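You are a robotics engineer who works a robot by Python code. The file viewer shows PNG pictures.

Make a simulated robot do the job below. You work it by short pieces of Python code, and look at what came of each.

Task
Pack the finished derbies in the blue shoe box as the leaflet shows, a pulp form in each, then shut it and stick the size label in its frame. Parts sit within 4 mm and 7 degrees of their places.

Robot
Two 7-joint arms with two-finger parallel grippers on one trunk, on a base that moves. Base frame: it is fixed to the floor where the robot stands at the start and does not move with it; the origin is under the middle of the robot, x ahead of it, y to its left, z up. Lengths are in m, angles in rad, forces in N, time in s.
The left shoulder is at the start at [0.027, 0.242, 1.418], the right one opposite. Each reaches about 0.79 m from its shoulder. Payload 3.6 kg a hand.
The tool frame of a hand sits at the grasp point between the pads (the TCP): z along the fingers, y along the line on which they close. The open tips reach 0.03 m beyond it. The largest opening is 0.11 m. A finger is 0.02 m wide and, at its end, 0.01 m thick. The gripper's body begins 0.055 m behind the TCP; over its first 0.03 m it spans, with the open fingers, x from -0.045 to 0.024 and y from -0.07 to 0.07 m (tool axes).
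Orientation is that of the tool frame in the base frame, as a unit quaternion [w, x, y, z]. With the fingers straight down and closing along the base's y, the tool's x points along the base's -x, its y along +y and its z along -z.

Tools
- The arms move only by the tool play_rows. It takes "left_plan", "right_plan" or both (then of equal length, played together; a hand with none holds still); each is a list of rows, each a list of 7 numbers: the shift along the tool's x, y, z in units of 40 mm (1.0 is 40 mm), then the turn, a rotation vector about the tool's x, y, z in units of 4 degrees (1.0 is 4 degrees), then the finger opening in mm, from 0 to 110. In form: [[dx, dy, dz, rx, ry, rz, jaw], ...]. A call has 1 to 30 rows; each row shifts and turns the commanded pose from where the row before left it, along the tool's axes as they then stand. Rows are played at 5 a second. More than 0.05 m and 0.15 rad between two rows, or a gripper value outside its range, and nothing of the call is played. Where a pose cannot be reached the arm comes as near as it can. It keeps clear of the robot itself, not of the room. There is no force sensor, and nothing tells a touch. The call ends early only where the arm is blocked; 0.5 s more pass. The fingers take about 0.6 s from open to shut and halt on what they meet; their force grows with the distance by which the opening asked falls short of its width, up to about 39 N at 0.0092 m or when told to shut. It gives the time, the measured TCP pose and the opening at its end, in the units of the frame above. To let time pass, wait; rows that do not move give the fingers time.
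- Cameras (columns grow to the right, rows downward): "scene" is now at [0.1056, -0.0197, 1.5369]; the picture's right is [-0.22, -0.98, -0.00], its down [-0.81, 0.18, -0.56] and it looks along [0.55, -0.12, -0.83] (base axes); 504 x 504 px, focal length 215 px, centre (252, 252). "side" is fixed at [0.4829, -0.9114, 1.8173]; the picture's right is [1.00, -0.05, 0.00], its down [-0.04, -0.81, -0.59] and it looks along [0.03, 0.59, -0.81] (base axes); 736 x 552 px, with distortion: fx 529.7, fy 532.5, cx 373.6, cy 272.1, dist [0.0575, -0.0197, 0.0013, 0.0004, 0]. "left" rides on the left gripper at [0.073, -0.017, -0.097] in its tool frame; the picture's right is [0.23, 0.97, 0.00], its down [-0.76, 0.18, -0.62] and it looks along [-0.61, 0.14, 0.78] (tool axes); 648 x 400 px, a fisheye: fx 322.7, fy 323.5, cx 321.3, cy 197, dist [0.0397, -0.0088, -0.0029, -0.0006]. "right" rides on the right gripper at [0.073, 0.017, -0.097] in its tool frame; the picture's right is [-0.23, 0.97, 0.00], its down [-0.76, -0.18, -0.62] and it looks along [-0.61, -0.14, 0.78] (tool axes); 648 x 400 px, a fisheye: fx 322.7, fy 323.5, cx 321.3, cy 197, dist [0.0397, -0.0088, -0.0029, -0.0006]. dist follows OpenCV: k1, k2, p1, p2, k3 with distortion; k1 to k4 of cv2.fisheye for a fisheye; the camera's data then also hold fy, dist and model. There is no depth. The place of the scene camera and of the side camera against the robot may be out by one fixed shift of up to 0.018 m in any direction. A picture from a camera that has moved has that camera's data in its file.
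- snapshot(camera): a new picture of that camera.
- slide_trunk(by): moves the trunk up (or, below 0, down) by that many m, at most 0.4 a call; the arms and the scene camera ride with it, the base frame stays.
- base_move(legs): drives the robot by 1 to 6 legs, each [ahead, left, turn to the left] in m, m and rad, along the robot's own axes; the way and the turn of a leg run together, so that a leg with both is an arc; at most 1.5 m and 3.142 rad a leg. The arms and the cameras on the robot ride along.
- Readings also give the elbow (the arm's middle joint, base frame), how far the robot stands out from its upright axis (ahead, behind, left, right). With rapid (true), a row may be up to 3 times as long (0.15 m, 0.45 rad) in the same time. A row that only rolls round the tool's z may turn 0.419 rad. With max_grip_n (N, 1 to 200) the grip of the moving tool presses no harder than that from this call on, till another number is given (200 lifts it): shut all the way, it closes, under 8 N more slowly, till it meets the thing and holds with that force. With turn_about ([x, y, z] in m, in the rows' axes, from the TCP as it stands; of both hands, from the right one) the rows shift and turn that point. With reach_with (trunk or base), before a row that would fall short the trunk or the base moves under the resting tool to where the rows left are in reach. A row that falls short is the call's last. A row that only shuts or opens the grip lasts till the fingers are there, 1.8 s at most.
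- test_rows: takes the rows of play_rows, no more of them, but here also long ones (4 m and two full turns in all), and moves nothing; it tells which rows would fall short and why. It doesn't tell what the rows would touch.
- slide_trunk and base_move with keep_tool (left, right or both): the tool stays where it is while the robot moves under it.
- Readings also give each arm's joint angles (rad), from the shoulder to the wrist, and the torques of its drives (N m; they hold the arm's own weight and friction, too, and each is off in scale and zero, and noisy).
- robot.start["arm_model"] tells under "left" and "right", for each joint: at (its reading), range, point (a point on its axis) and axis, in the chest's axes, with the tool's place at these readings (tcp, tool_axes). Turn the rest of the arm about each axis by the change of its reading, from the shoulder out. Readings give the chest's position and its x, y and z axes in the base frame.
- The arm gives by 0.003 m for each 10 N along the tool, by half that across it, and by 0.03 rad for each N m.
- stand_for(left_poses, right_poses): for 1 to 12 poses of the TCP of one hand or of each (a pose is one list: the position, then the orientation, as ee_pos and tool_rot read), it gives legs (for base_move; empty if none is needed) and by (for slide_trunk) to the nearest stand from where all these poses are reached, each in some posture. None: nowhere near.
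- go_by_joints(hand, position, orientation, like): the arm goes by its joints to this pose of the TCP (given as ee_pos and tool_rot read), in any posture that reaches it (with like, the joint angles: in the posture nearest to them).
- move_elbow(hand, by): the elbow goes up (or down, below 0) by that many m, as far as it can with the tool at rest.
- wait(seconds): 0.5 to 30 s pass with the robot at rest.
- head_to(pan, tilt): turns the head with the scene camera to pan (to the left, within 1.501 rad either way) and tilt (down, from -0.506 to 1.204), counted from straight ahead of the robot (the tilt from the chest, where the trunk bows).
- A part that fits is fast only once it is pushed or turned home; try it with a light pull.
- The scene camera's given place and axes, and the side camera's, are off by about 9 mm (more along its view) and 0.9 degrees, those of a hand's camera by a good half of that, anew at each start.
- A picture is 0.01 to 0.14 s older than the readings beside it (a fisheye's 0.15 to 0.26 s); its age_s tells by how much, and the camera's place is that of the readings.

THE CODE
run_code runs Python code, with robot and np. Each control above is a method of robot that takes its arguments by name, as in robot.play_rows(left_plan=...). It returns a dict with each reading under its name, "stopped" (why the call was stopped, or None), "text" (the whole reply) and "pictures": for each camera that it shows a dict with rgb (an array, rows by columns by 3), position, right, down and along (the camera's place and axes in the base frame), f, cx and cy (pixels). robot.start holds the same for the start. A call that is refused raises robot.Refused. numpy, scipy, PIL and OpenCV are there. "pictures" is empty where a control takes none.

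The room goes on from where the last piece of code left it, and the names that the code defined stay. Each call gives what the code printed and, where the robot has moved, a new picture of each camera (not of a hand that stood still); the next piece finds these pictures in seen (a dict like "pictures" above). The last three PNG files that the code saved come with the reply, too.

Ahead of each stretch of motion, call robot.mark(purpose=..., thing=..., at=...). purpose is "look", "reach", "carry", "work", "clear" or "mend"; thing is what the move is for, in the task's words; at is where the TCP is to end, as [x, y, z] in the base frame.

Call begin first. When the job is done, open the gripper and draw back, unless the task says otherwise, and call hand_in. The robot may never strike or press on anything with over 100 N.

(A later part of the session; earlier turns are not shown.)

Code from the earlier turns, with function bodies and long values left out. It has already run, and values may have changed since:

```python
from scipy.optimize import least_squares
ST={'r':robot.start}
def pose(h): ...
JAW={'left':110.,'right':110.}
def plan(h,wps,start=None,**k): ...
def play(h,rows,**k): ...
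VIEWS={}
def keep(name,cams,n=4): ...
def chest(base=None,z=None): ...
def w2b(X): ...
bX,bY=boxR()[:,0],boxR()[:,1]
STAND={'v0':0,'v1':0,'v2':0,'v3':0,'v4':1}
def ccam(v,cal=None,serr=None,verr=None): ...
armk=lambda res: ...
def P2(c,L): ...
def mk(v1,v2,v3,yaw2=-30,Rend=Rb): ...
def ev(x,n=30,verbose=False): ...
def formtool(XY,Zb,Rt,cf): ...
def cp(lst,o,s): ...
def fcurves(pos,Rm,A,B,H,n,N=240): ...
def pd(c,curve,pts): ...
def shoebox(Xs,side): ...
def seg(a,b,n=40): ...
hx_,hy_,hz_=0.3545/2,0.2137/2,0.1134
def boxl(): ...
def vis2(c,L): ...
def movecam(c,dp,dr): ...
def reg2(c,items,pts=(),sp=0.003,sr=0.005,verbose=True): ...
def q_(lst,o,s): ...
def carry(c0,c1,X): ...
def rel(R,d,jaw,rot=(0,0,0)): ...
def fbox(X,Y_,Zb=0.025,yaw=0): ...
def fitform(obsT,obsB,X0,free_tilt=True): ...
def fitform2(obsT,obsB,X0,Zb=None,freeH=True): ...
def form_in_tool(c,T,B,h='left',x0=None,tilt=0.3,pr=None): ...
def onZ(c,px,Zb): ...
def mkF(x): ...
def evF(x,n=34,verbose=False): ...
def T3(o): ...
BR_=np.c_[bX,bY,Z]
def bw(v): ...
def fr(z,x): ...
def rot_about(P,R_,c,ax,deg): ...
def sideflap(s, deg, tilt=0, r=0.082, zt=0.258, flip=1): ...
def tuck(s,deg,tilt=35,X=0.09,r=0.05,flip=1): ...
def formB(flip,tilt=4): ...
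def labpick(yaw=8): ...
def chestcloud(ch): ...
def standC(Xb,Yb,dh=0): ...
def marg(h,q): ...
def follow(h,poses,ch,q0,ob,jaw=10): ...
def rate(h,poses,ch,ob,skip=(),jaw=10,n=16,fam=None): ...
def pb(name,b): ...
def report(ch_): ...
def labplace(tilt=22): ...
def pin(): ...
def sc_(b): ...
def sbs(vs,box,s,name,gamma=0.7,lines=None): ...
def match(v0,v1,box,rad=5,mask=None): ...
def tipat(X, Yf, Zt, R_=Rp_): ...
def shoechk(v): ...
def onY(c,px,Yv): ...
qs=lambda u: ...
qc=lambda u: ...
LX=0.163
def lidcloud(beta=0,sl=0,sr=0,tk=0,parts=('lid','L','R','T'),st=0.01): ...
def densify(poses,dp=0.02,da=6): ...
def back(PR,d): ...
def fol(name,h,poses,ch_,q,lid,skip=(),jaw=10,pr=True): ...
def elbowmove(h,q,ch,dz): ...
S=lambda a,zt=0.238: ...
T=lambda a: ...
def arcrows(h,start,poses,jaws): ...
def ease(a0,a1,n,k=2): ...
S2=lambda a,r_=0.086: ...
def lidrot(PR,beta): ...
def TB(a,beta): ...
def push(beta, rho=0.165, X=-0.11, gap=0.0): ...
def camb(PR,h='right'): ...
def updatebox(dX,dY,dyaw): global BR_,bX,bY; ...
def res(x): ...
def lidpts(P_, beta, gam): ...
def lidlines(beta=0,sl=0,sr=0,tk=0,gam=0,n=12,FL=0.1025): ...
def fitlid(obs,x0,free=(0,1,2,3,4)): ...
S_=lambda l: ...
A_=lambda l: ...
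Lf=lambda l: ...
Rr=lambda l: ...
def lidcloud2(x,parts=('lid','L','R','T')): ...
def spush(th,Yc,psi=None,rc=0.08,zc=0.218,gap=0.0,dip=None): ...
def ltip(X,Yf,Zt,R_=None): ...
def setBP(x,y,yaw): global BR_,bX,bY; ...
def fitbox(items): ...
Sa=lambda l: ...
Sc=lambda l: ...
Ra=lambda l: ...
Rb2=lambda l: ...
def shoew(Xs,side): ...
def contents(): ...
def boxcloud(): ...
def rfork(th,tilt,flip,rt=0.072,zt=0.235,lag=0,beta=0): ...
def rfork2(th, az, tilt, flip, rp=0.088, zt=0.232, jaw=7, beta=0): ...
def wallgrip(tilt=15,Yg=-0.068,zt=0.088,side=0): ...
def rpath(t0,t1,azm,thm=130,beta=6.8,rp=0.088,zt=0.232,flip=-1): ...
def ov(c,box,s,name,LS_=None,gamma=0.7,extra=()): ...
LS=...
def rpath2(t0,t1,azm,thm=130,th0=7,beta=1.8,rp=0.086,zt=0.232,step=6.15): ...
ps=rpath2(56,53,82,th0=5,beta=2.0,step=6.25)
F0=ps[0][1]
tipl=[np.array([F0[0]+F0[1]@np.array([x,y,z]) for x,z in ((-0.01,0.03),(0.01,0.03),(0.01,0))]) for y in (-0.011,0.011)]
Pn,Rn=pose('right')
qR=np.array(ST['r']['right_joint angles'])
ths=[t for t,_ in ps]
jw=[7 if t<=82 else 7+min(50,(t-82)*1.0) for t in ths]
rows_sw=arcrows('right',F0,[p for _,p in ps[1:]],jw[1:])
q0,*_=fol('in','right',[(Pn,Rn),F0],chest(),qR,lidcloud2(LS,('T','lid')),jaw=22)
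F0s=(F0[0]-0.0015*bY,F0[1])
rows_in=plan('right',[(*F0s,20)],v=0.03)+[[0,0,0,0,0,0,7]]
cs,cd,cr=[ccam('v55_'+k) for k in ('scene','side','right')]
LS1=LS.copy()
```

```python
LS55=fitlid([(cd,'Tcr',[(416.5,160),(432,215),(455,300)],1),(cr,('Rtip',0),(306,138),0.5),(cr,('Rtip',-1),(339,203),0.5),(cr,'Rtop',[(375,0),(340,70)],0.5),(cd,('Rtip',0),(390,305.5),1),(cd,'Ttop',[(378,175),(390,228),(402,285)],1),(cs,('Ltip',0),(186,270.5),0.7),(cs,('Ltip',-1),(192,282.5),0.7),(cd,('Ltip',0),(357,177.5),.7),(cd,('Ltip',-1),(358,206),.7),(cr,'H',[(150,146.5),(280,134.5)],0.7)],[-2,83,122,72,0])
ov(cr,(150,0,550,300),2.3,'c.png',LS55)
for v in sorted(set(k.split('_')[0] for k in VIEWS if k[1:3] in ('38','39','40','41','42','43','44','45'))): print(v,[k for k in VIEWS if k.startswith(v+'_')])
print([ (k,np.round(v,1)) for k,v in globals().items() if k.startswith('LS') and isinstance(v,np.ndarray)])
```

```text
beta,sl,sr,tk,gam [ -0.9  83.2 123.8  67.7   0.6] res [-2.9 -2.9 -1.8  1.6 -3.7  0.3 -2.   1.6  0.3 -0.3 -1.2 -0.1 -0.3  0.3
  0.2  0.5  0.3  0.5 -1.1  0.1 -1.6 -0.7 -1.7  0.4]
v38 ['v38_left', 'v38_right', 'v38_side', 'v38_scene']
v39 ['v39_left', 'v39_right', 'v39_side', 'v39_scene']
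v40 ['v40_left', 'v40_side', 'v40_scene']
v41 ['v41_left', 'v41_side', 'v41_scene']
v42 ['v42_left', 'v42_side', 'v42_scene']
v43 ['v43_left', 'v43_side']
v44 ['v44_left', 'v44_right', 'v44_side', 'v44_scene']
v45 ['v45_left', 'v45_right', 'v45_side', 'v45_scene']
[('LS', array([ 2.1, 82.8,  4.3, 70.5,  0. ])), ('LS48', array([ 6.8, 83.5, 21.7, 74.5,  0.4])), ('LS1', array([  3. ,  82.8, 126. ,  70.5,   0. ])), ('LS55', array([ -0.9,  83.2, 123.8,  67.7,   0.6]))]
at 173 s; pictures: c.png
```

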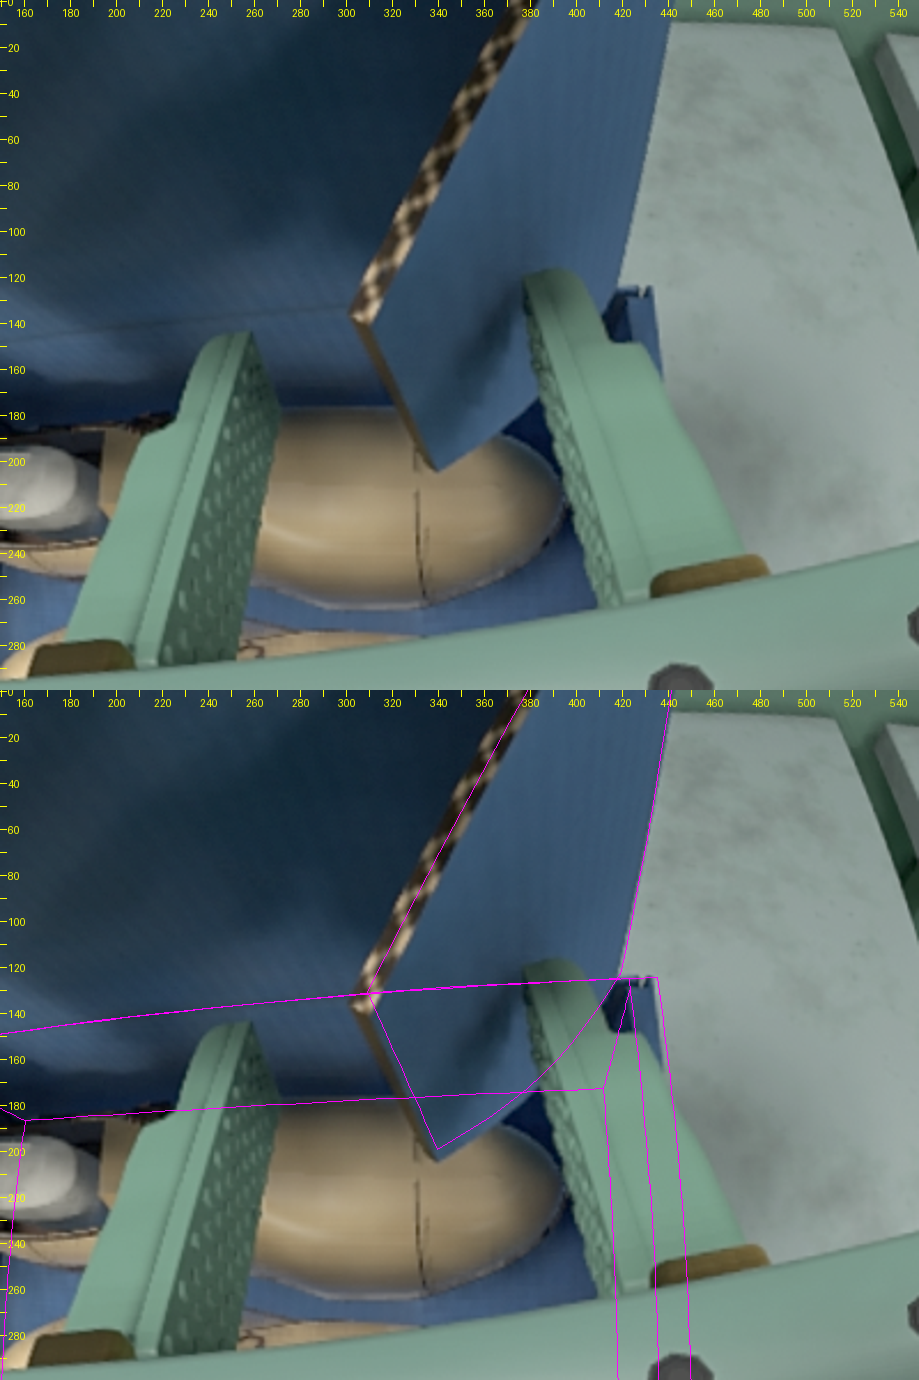

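```python
Pn,Rn=pose('right')
d=bw([-0.0115,0.002,0])
r=play('right',[rel(Rn,d*0.6,JAW['right']),rel(Rn,d*0.4,JAW['right'])])
STAND['v56']=3; keep('v56',['right','side','scene'])
cs,cd,cr=[ccam('v56_'+k) for k in ('scene','side','right')]
LS1=LS55.copy(); LS1[2]=131; LS1[0]=-0.5
ov(cd,(340,140,470,400),4,'a.png',LS1); ov(cr,(200,0,500,260),3,'c.png',LS1)
```

```text
t 174.2 stopped: None base [0.1465, -0.4755, 0.44] chest [0.1483, -0.4754, 1.5336]
right [0.5326, -0.4611, 1.0985] [-0.054, 0.881, 0.106, 0.457] open 0.0493 elbow [0.2813, -0.7693, 1.2295] q [-0.148, 0.323, -0.744, 1.922, -0.365, -1.323, -1.578] tq [4.17, -0.73, 0.68, 6.73, -0.64, 0.23, 0.04]
at 174 s; pictures: scene, right, side, a.png, c.png
```

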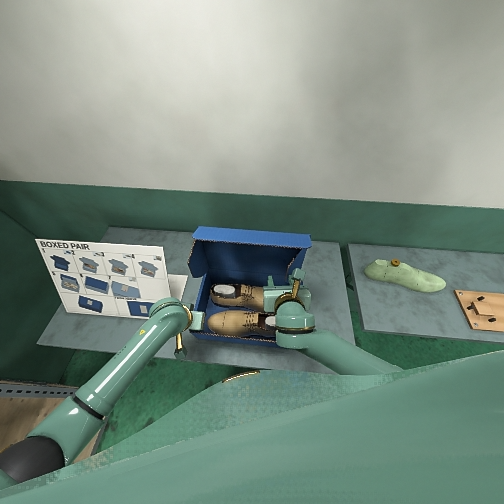

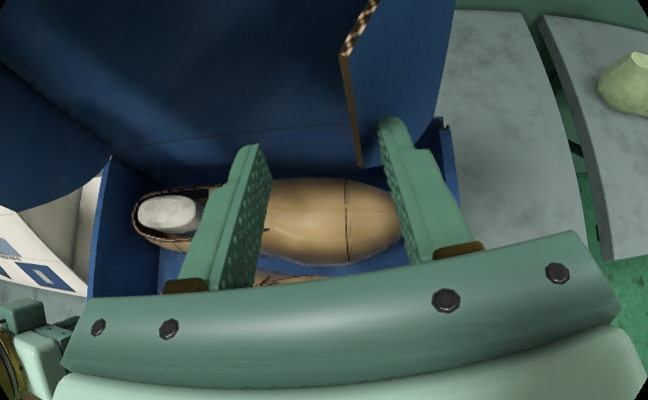

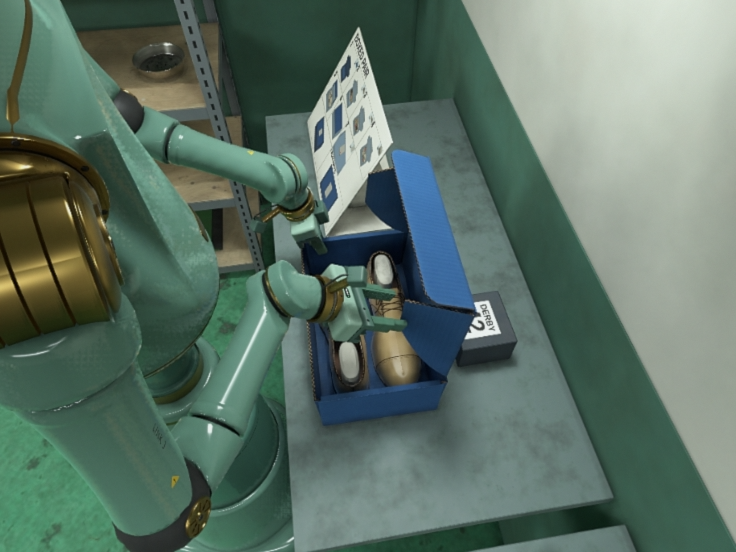

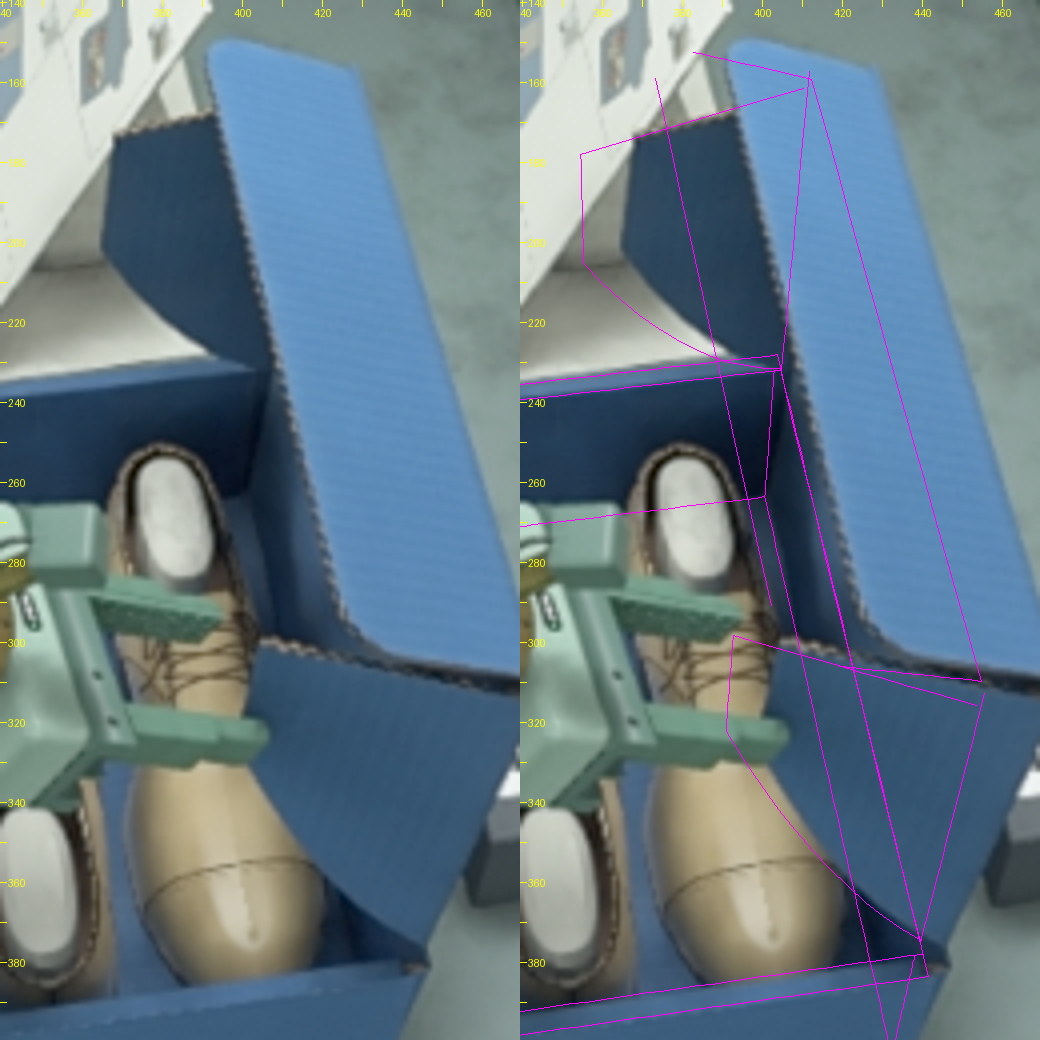

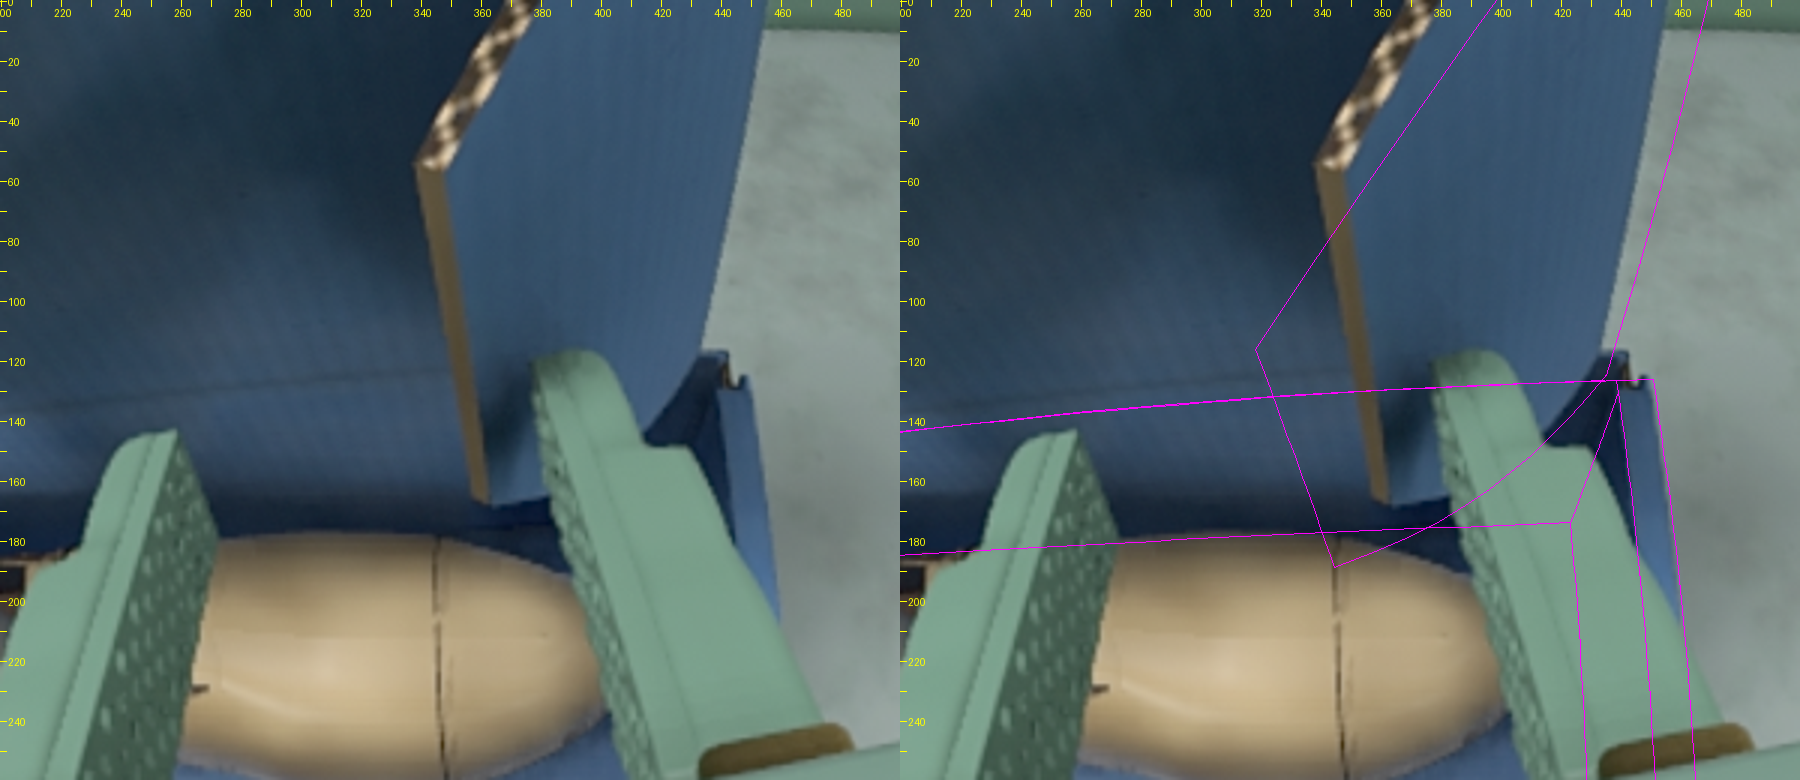

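```python
LS56=fitlid([(cd,'Tcr',[(429,158),(445,212),(468,290)],0.5),(cr,('Rtip',0),(343,54.5),0.5),(cr,('Rtip',-1),(359.5,167),0.5),(cr,'Rtop',[(372,0)],0.5),(cd,('Rtip',0),(404,300),1),(cs,'Ltip',[(188,268)],0.1),(cd,('Ltip',0),(368,173),.7),(cd,('Ltip',-1),(364.5,201.5),.7),(cr,'H',[(200,137),(340,123.5)],0.7),(cd,'Ttop',[(396,180),(408,228),(423,285)],0.5)],[-5,83,124,72,-3])
Pn,Rn=pose('right'); j=JAW['right']/2000
for sy in (1,-1):
  for x in (-0.01,0.01):
    c=Pn+Rn@np.array([x,sy*j,0.03]); print(sy,x,np.round(w2b(c),4))
ov(cr,(200,0,500,260),3,'c.png',LS56)
```

```text
beta,sl,sr,tk,gam [ -6.2  83.4 125.   70.2   4.1] res [-0.8 -0.6 -0.1 -0.2 -0.5  0.1 -1.   1.3  0.5 -0.9  0.2 -0.6  0.2 -0.8
 -0.2 -0.  -0.2  0.2  0.1 -0.3]
1 -0.01 [0.1155 0.0374 0.2218]
1 0.01 [0.1139 0.0488 0.2381]
-1 -0.01 [0.0672 0.0307 0.2217]
-1 0.01 [0.0656 0.0421 0.238 ]
at 174 s; pictures: c.png
```

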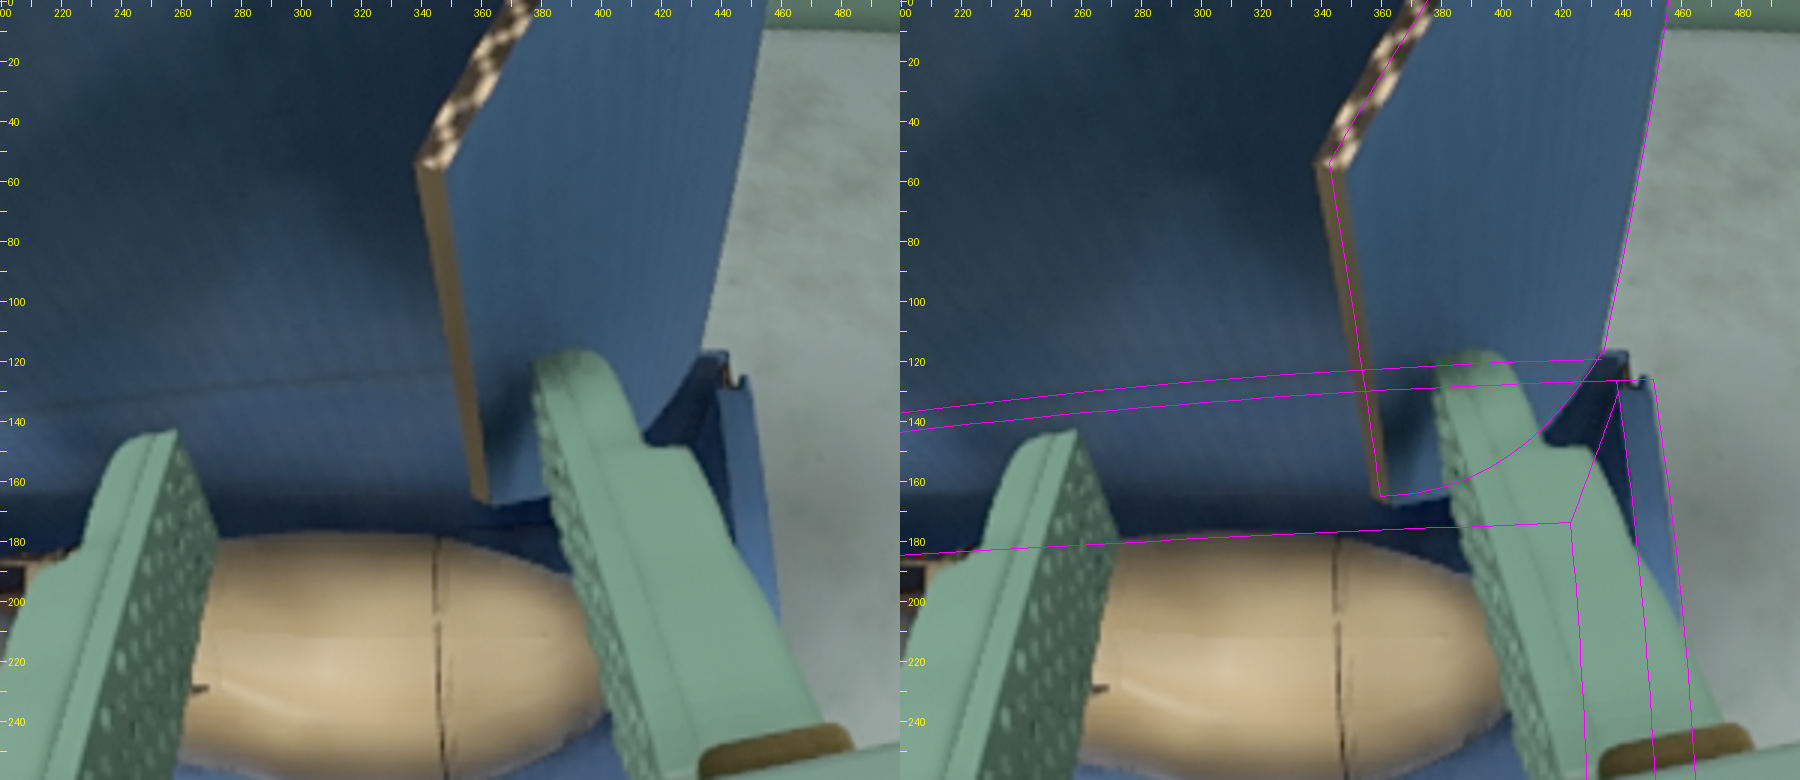

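```python
c0=Pn+Rn@np.array([0.01,j,0.03])
def flappt(r_,z,th,beta,gam,s=1):
    t=np.radians(th); return lidpts(np.array([[s*(LX+r_*np.cos(t)+0.0018*np.sin(t)),0.105-r_*np.sin(t)+0.0018*np.cos(t),z]]),beta,gam)[0]
f=least_squares(lambda x:flappt(x[0],x[1],x[2],LS56[0],LS56[4])-c0,[0.088,0.23,125]); print(f.x)
r_,z_,th_=f.x
pts=[flappt(r_,z_,th_+dth,LS56[0]+db,LS56[4]) for dth,db in ((1.0,-2),(3.5,-4.2),(6.5,-6))]
print([np.round((p-c0)@BR_,4) for p in pts])
rows=arcrows('right',(Pn,Rn),[(Pn+p-c0,Rn) for p in pts],[JAW['right']]*3)
r=play('right',rows)
STAND['v57']=3; keep('v57',['right','side','scene'])
cs,cd,cr=[ccam('v57_'+k) for k in ('scene','side','right')]
LS1=LS56.copy(); LS1[2]=131; LS1[0]=-12
ov(cd,(350,130,500,400),4,'a.png',LS1); ov(cr,(200,0,500,260),3,'c.png',LS1)
```

```text
[  0.0915   0.2307 123.5634]
[array([-0.0013,  0.0052,  0.002 ]), array([-0.0046,  0.0123,  0.0038]), array([-0.0084,  0.0192,  0.0048])]
t 175.2 stopped: None base [0.1465, -0.4755, 0.44] chest [0.1484, -0.4752, 1.5336]
right [0.5513, -0.4493, 1.1032] [-0.054, 0.881, 0.106, 0.457] open 0.0493 elbow [0.2954, -0.7542, 1.2306] q [-0.093, 0.3, -0.731, 1.887, -0.321, -1.325, -1.609] tq [4.96, -0.93, 1.34, 7.39, -0.59, 0.19, -0.03]
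at 175 s; pictures: scene, right, side, a.png, c.png
```

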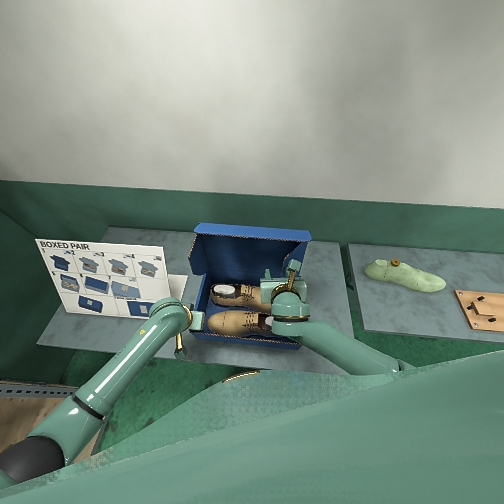

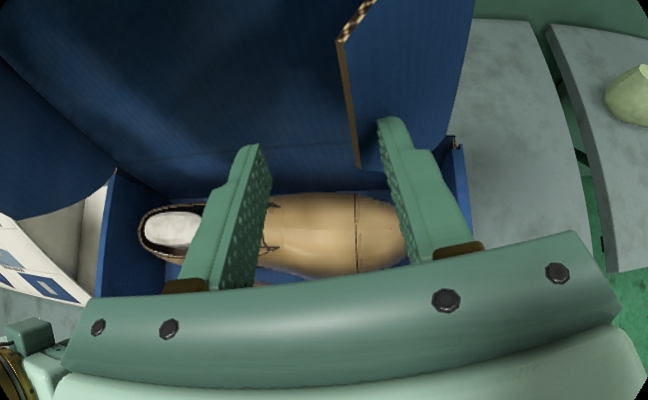

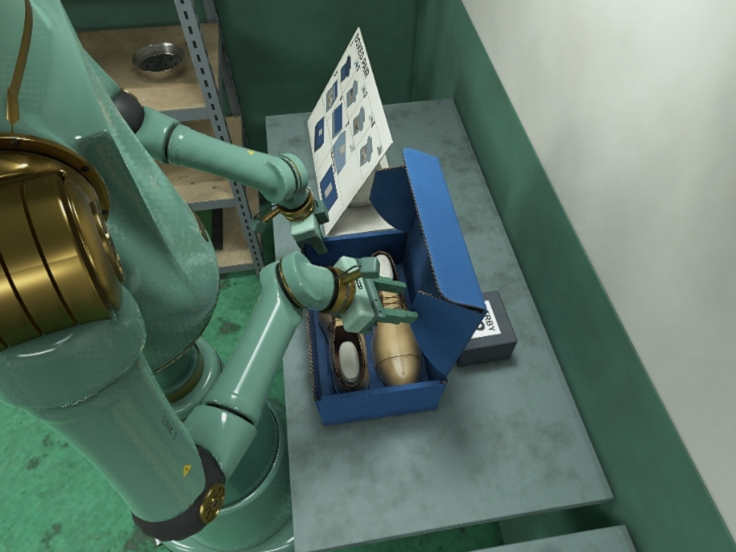

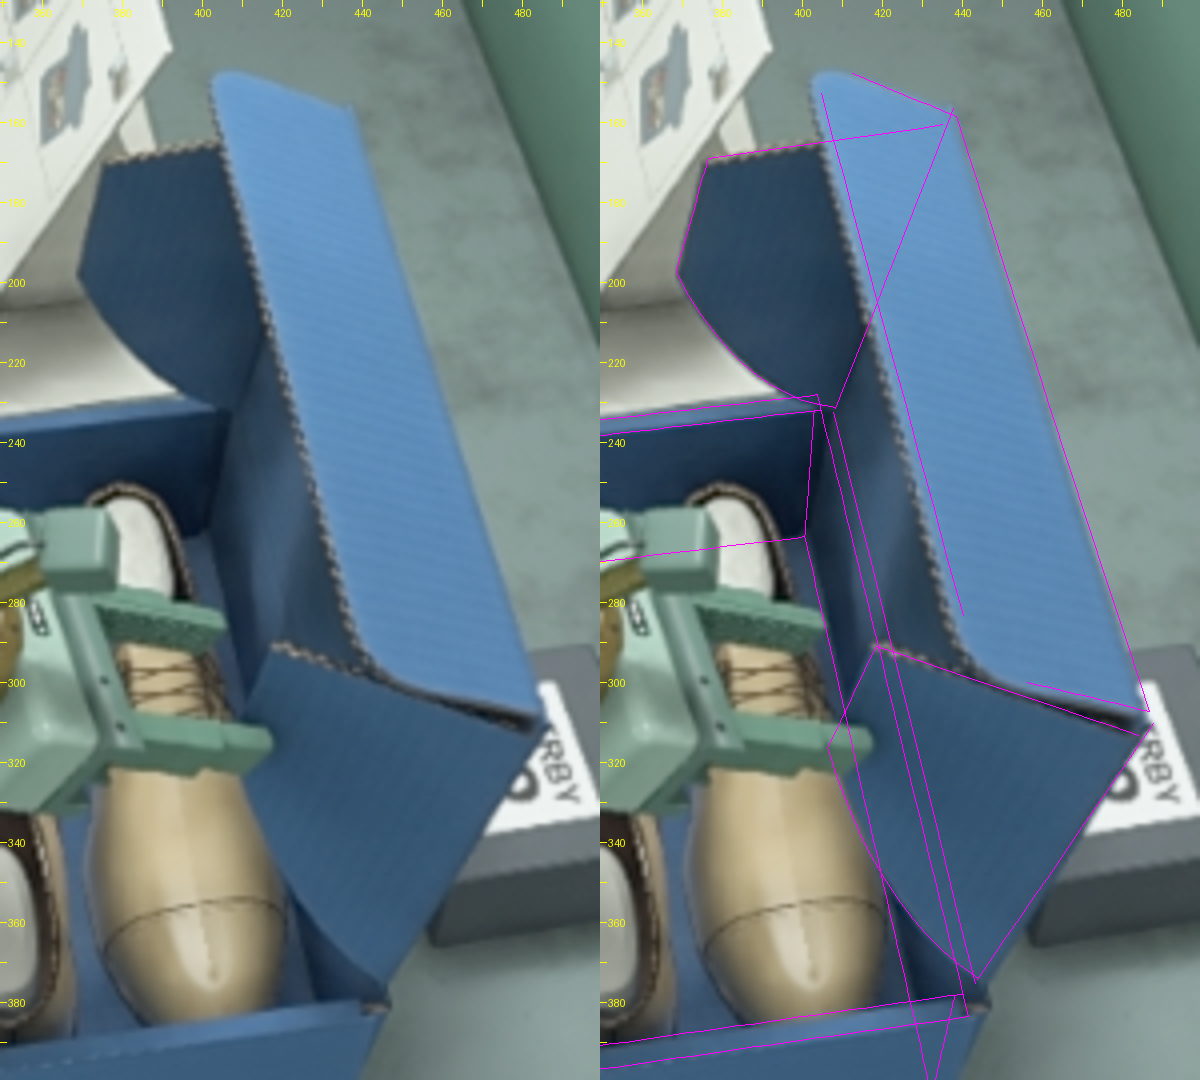

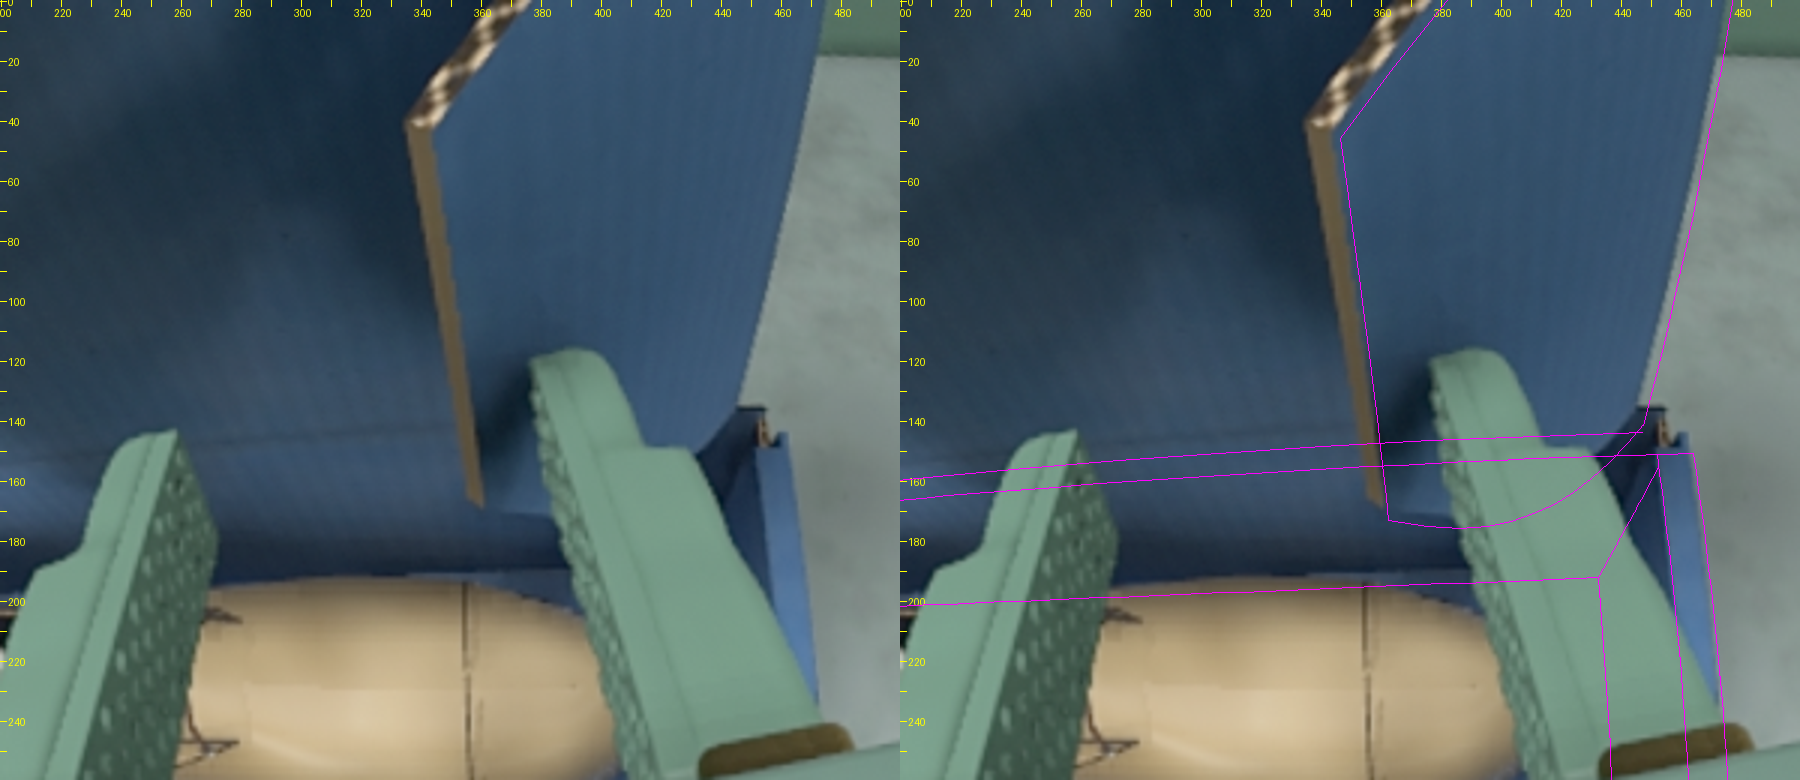

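```python
Pn,Rn=pose('right'); c0=Pn+Rn@np.array([0.01,j,0.03])
pts=[flappt(r_,z_,th,b,g) for th,b,g in ((126,-8.5,4.1),(118,-5,4.1),(108,-2.5,4.1),(97,-1.5,4.1),(86,-1.5,4.1),(79,-1.5,4.1))]
print([np.round(w2b(p),4) for p in pts])
robot.mark(purpose='clear',thing='right side flap: let it spring back',at=[float(v) for v in Pn+pts[-1]-c0])
r=play('right',arcrows('right',(Pn,Rn),[(Pn+p-c0,Rn) for p in pts],[JAW['right']]*len(pts)))
STAND['v58']=3; keep('v58',['right','side','scene','left'])
cs,cd,cr,cl=[ccam('v58_'+k) for k in ('scene','side','right','left')]
LS1=np.array([-1.5,83.3,89,71,4.])
ov(cd,(290,130,480,440),3.6,'a.png',LS1); ov(cs,(160,210,370,370),4.5,'b.png',LS1); ov(cr,(180,0,480,300),3,'c.png',LS1)
```

```text
[array([0.1107, 0.0559, 0.2402]), array([0.1216, 0.0418, 0.2371]), array([0.1364, 0.0306, 0.2341]), array([0.1536, 0.0251, 0.2327]), array([0.1712, 0.025 , 0.2327]), array([0.1822, 0.0266, 0.2327])]
t 177.6 stopped: None base [0.1465, -0.4755, 0.44] chest [0.1485, -0.4752, 1.5336]
right [0.5194, -0.5308, 1.0926] [-0.055, 0.881, 0.107, 0.457] open 0.0489 elbow [0.2749, -0.8377, 1.2584] q [-0.297, 0.52, -0.693, 2.037, -0.394, -1.241, -1.491] tq [1.52, 2.68, 1.69, 6.51, -0.64, -0.17, 0.02]
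at 178 s; pictures: scene, right, side, a.png, b.png, c.png
```

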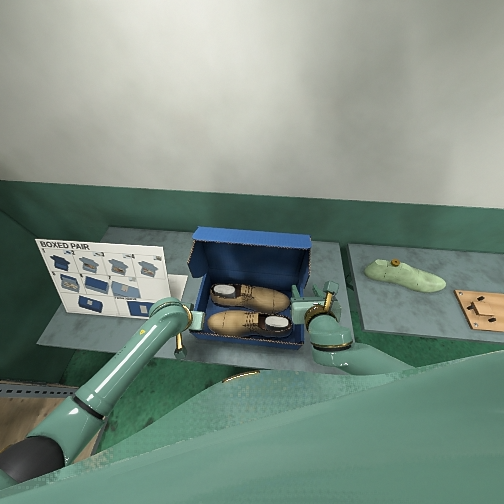

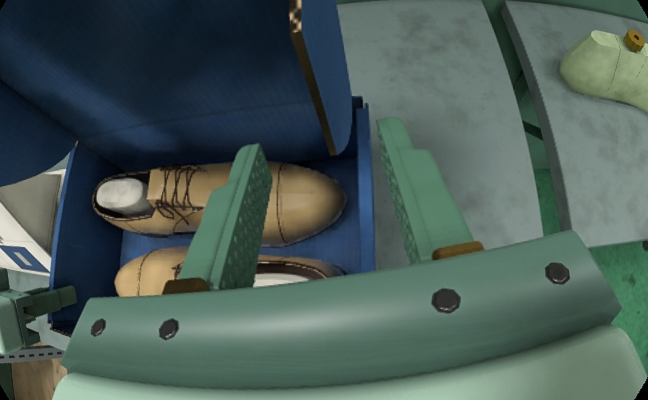

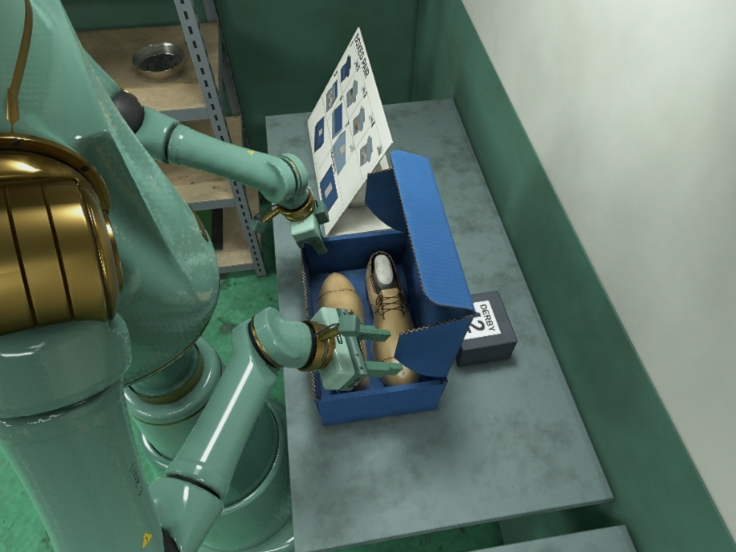

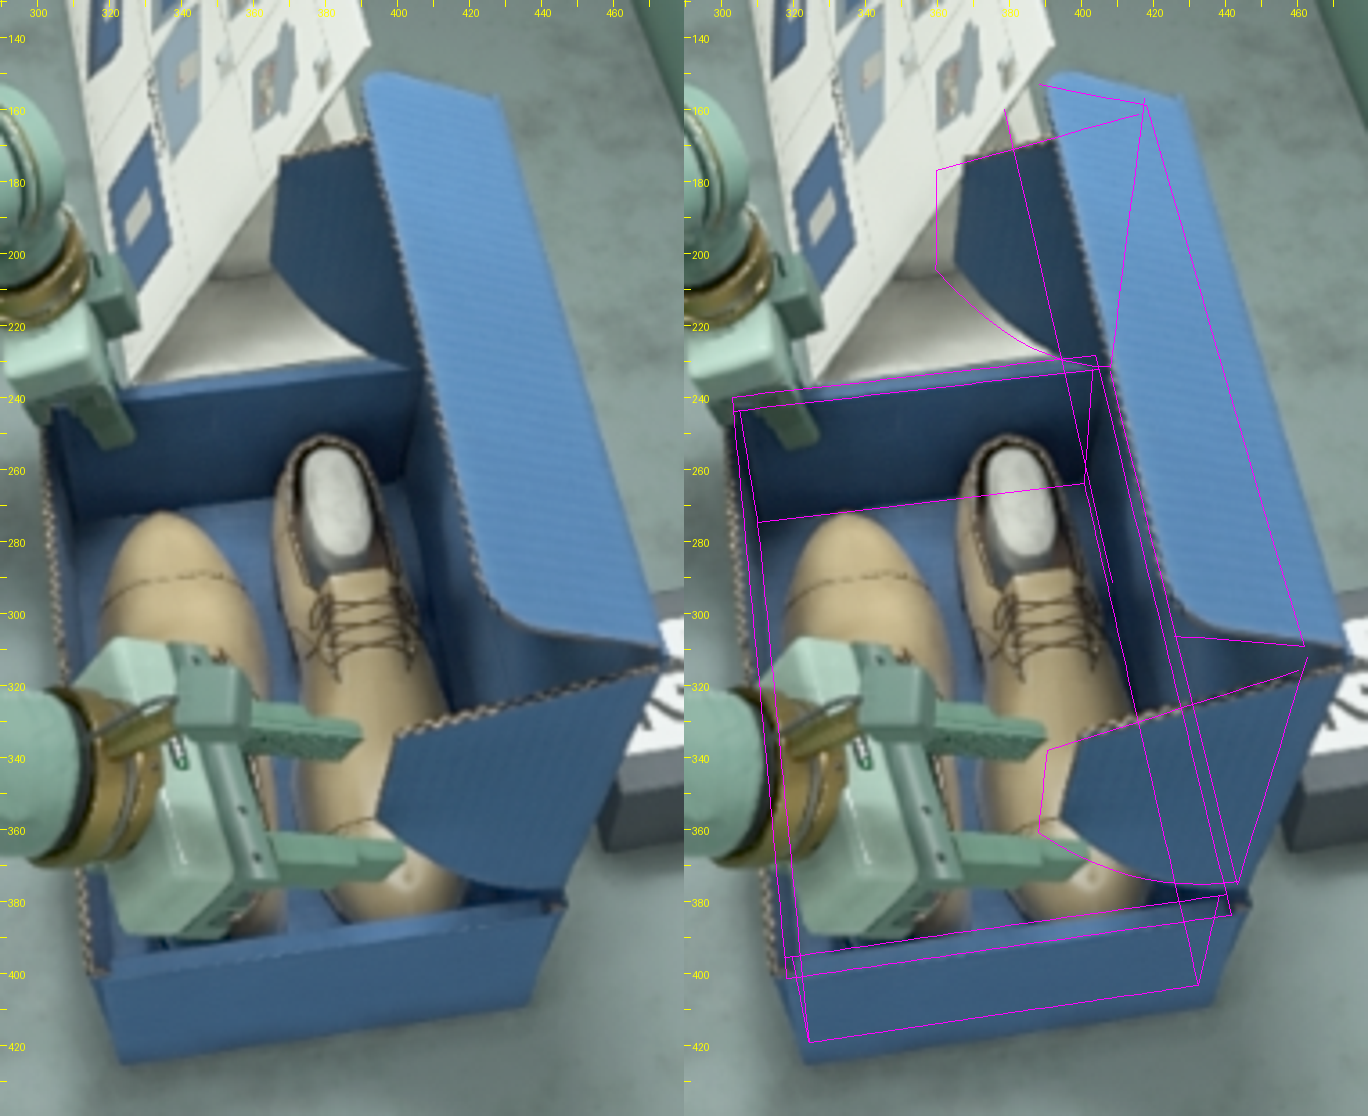

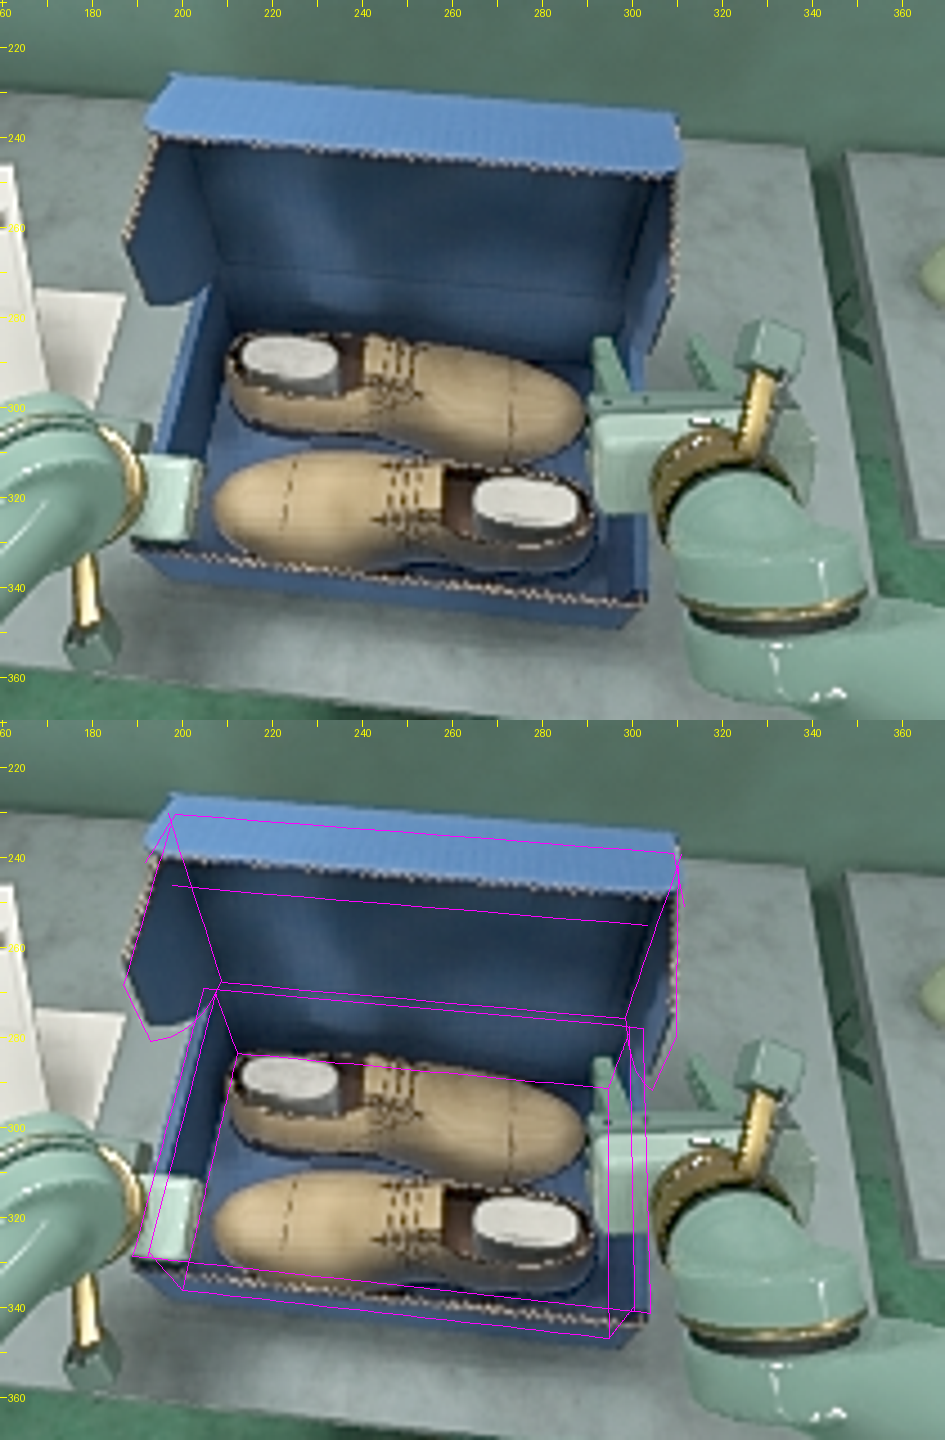

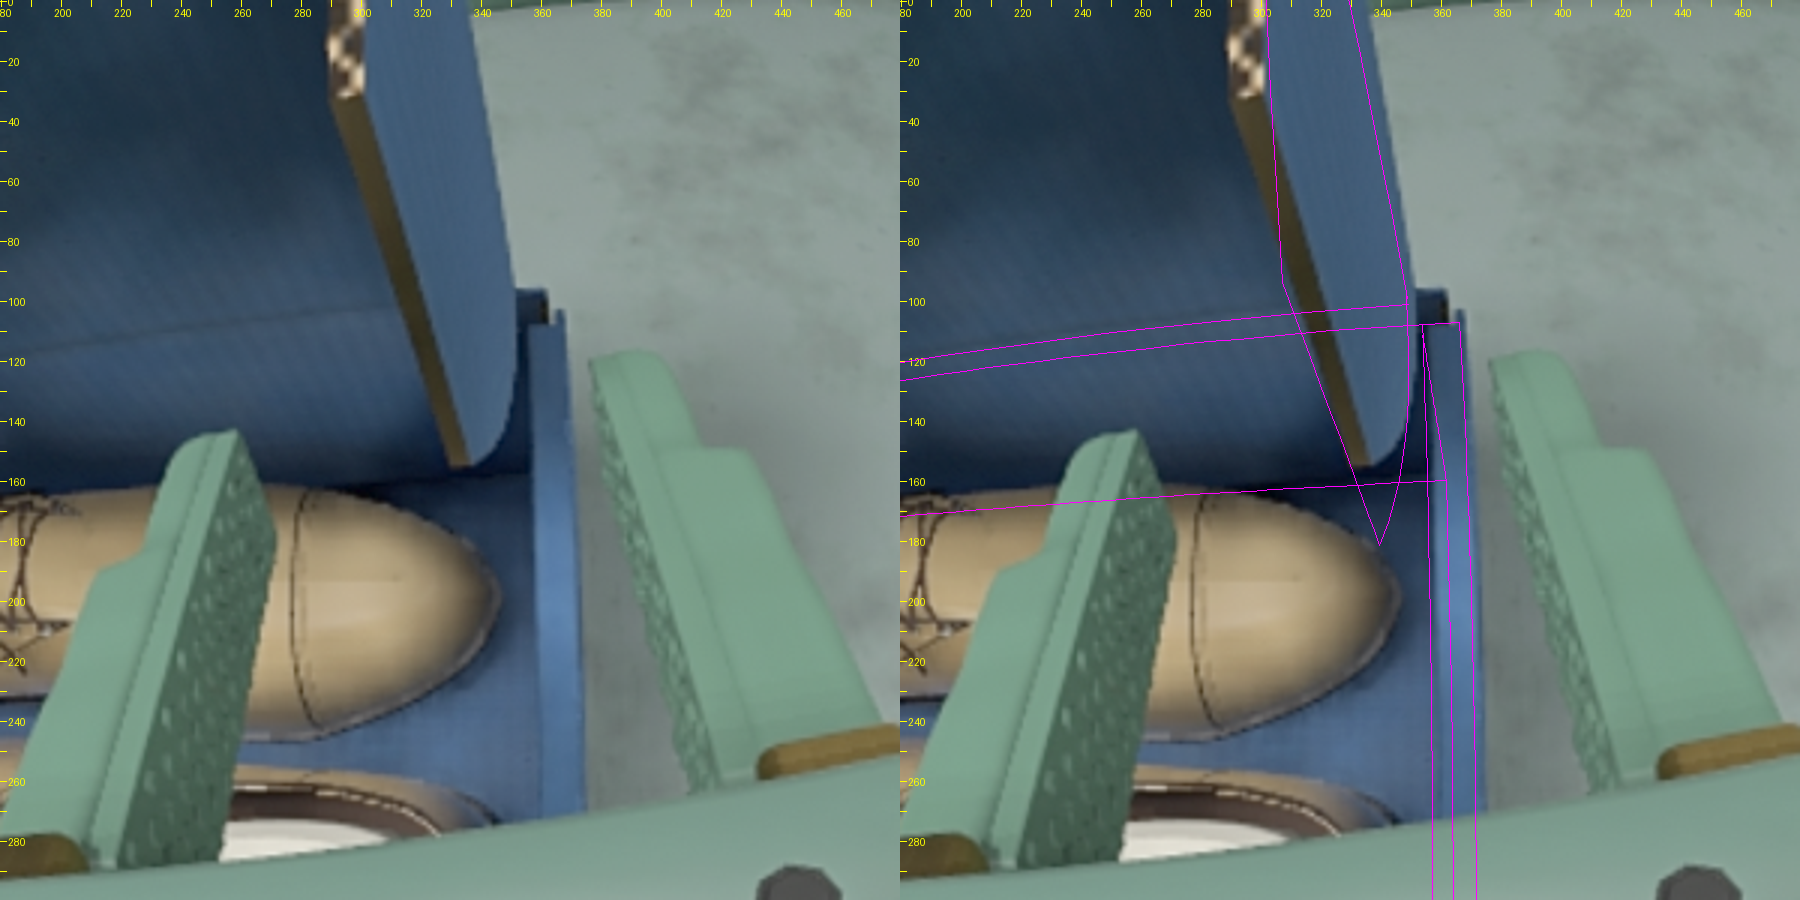

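```python
cr2=dict(cr); 
LS=fitlid([(cd,'Tcr',[(429,158),(445,212),(468,290)],0.5),(cr,('Rtip',0),(293.5,31.5),0.3),(cr,('Rtip',-1),(330.3,154.5),0.3),(cd,('Rtip',0),(399.5,334),1),(cd,('Rtip',-1),(394,356),1),(cs,('Rtip',0),(309.5,274),0.7),(cd,('Ltip',0),(367,173),.7),(cd,('Ltip',-1),(364,201.5),.7),(cs,('Ltip',0),(187.5,262.5),.7),(cr,'H',[(190,116),(300,101)],0.7),(cd,'Ttop',[(395,180),(407.5,228),(422.5,285)],0.5),(cs,'Ttop',[(220,241.5),(290,246.5)],1),(cs,'Tcr',[(220,227),(290,233.5)],1)],[-6,83,90,72,4])
LS58=LS.copy()
# lid centre line and tuck flap geometry vs closing angle
for tk in (72,90,100,104):
    o=[]
    for b in np.arange(50,91,2.):
        L=lidlines(b,90,90,tk,0); t=w2b(L['Ttop'][5]); o.append((b,t[1],t[2]))
    o=np.array(o); i=np.argmin(abs(o[:,2]-hz_)); print(tk,'tip at wall top: beta,Y,Z',np.round(o[i],4))
```

```text
beta,sl,sr,tk,gam [-5.8 82.9 90.5 72.5  5.7] res [-0.3 -0.1  0.5  0.3  1.5  0.5  0.5  1.3 -1.1  0.2  0.3 -0.3 -0.3  0.8
  0.1  0.4 -0.3  0.2  0.  -0.  -0.8  0.5  0.2 -0.3  0.3 -0.4 -0.4  0.8]
72 tip at wall top: beta,Y,Z [72.     -0.1389  0.1142]
90 tip at wall top: beta,Y,Z [70.     -0.1169  0.1106]
100 tip at wall top: beta,Y,Z [68.     -0.1036  0.1143]
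104 tip at wall top: beta,Y,Z [68.     -0.0981  0.1133]
at 178 s; pictures: none, as the robot has not moved
```

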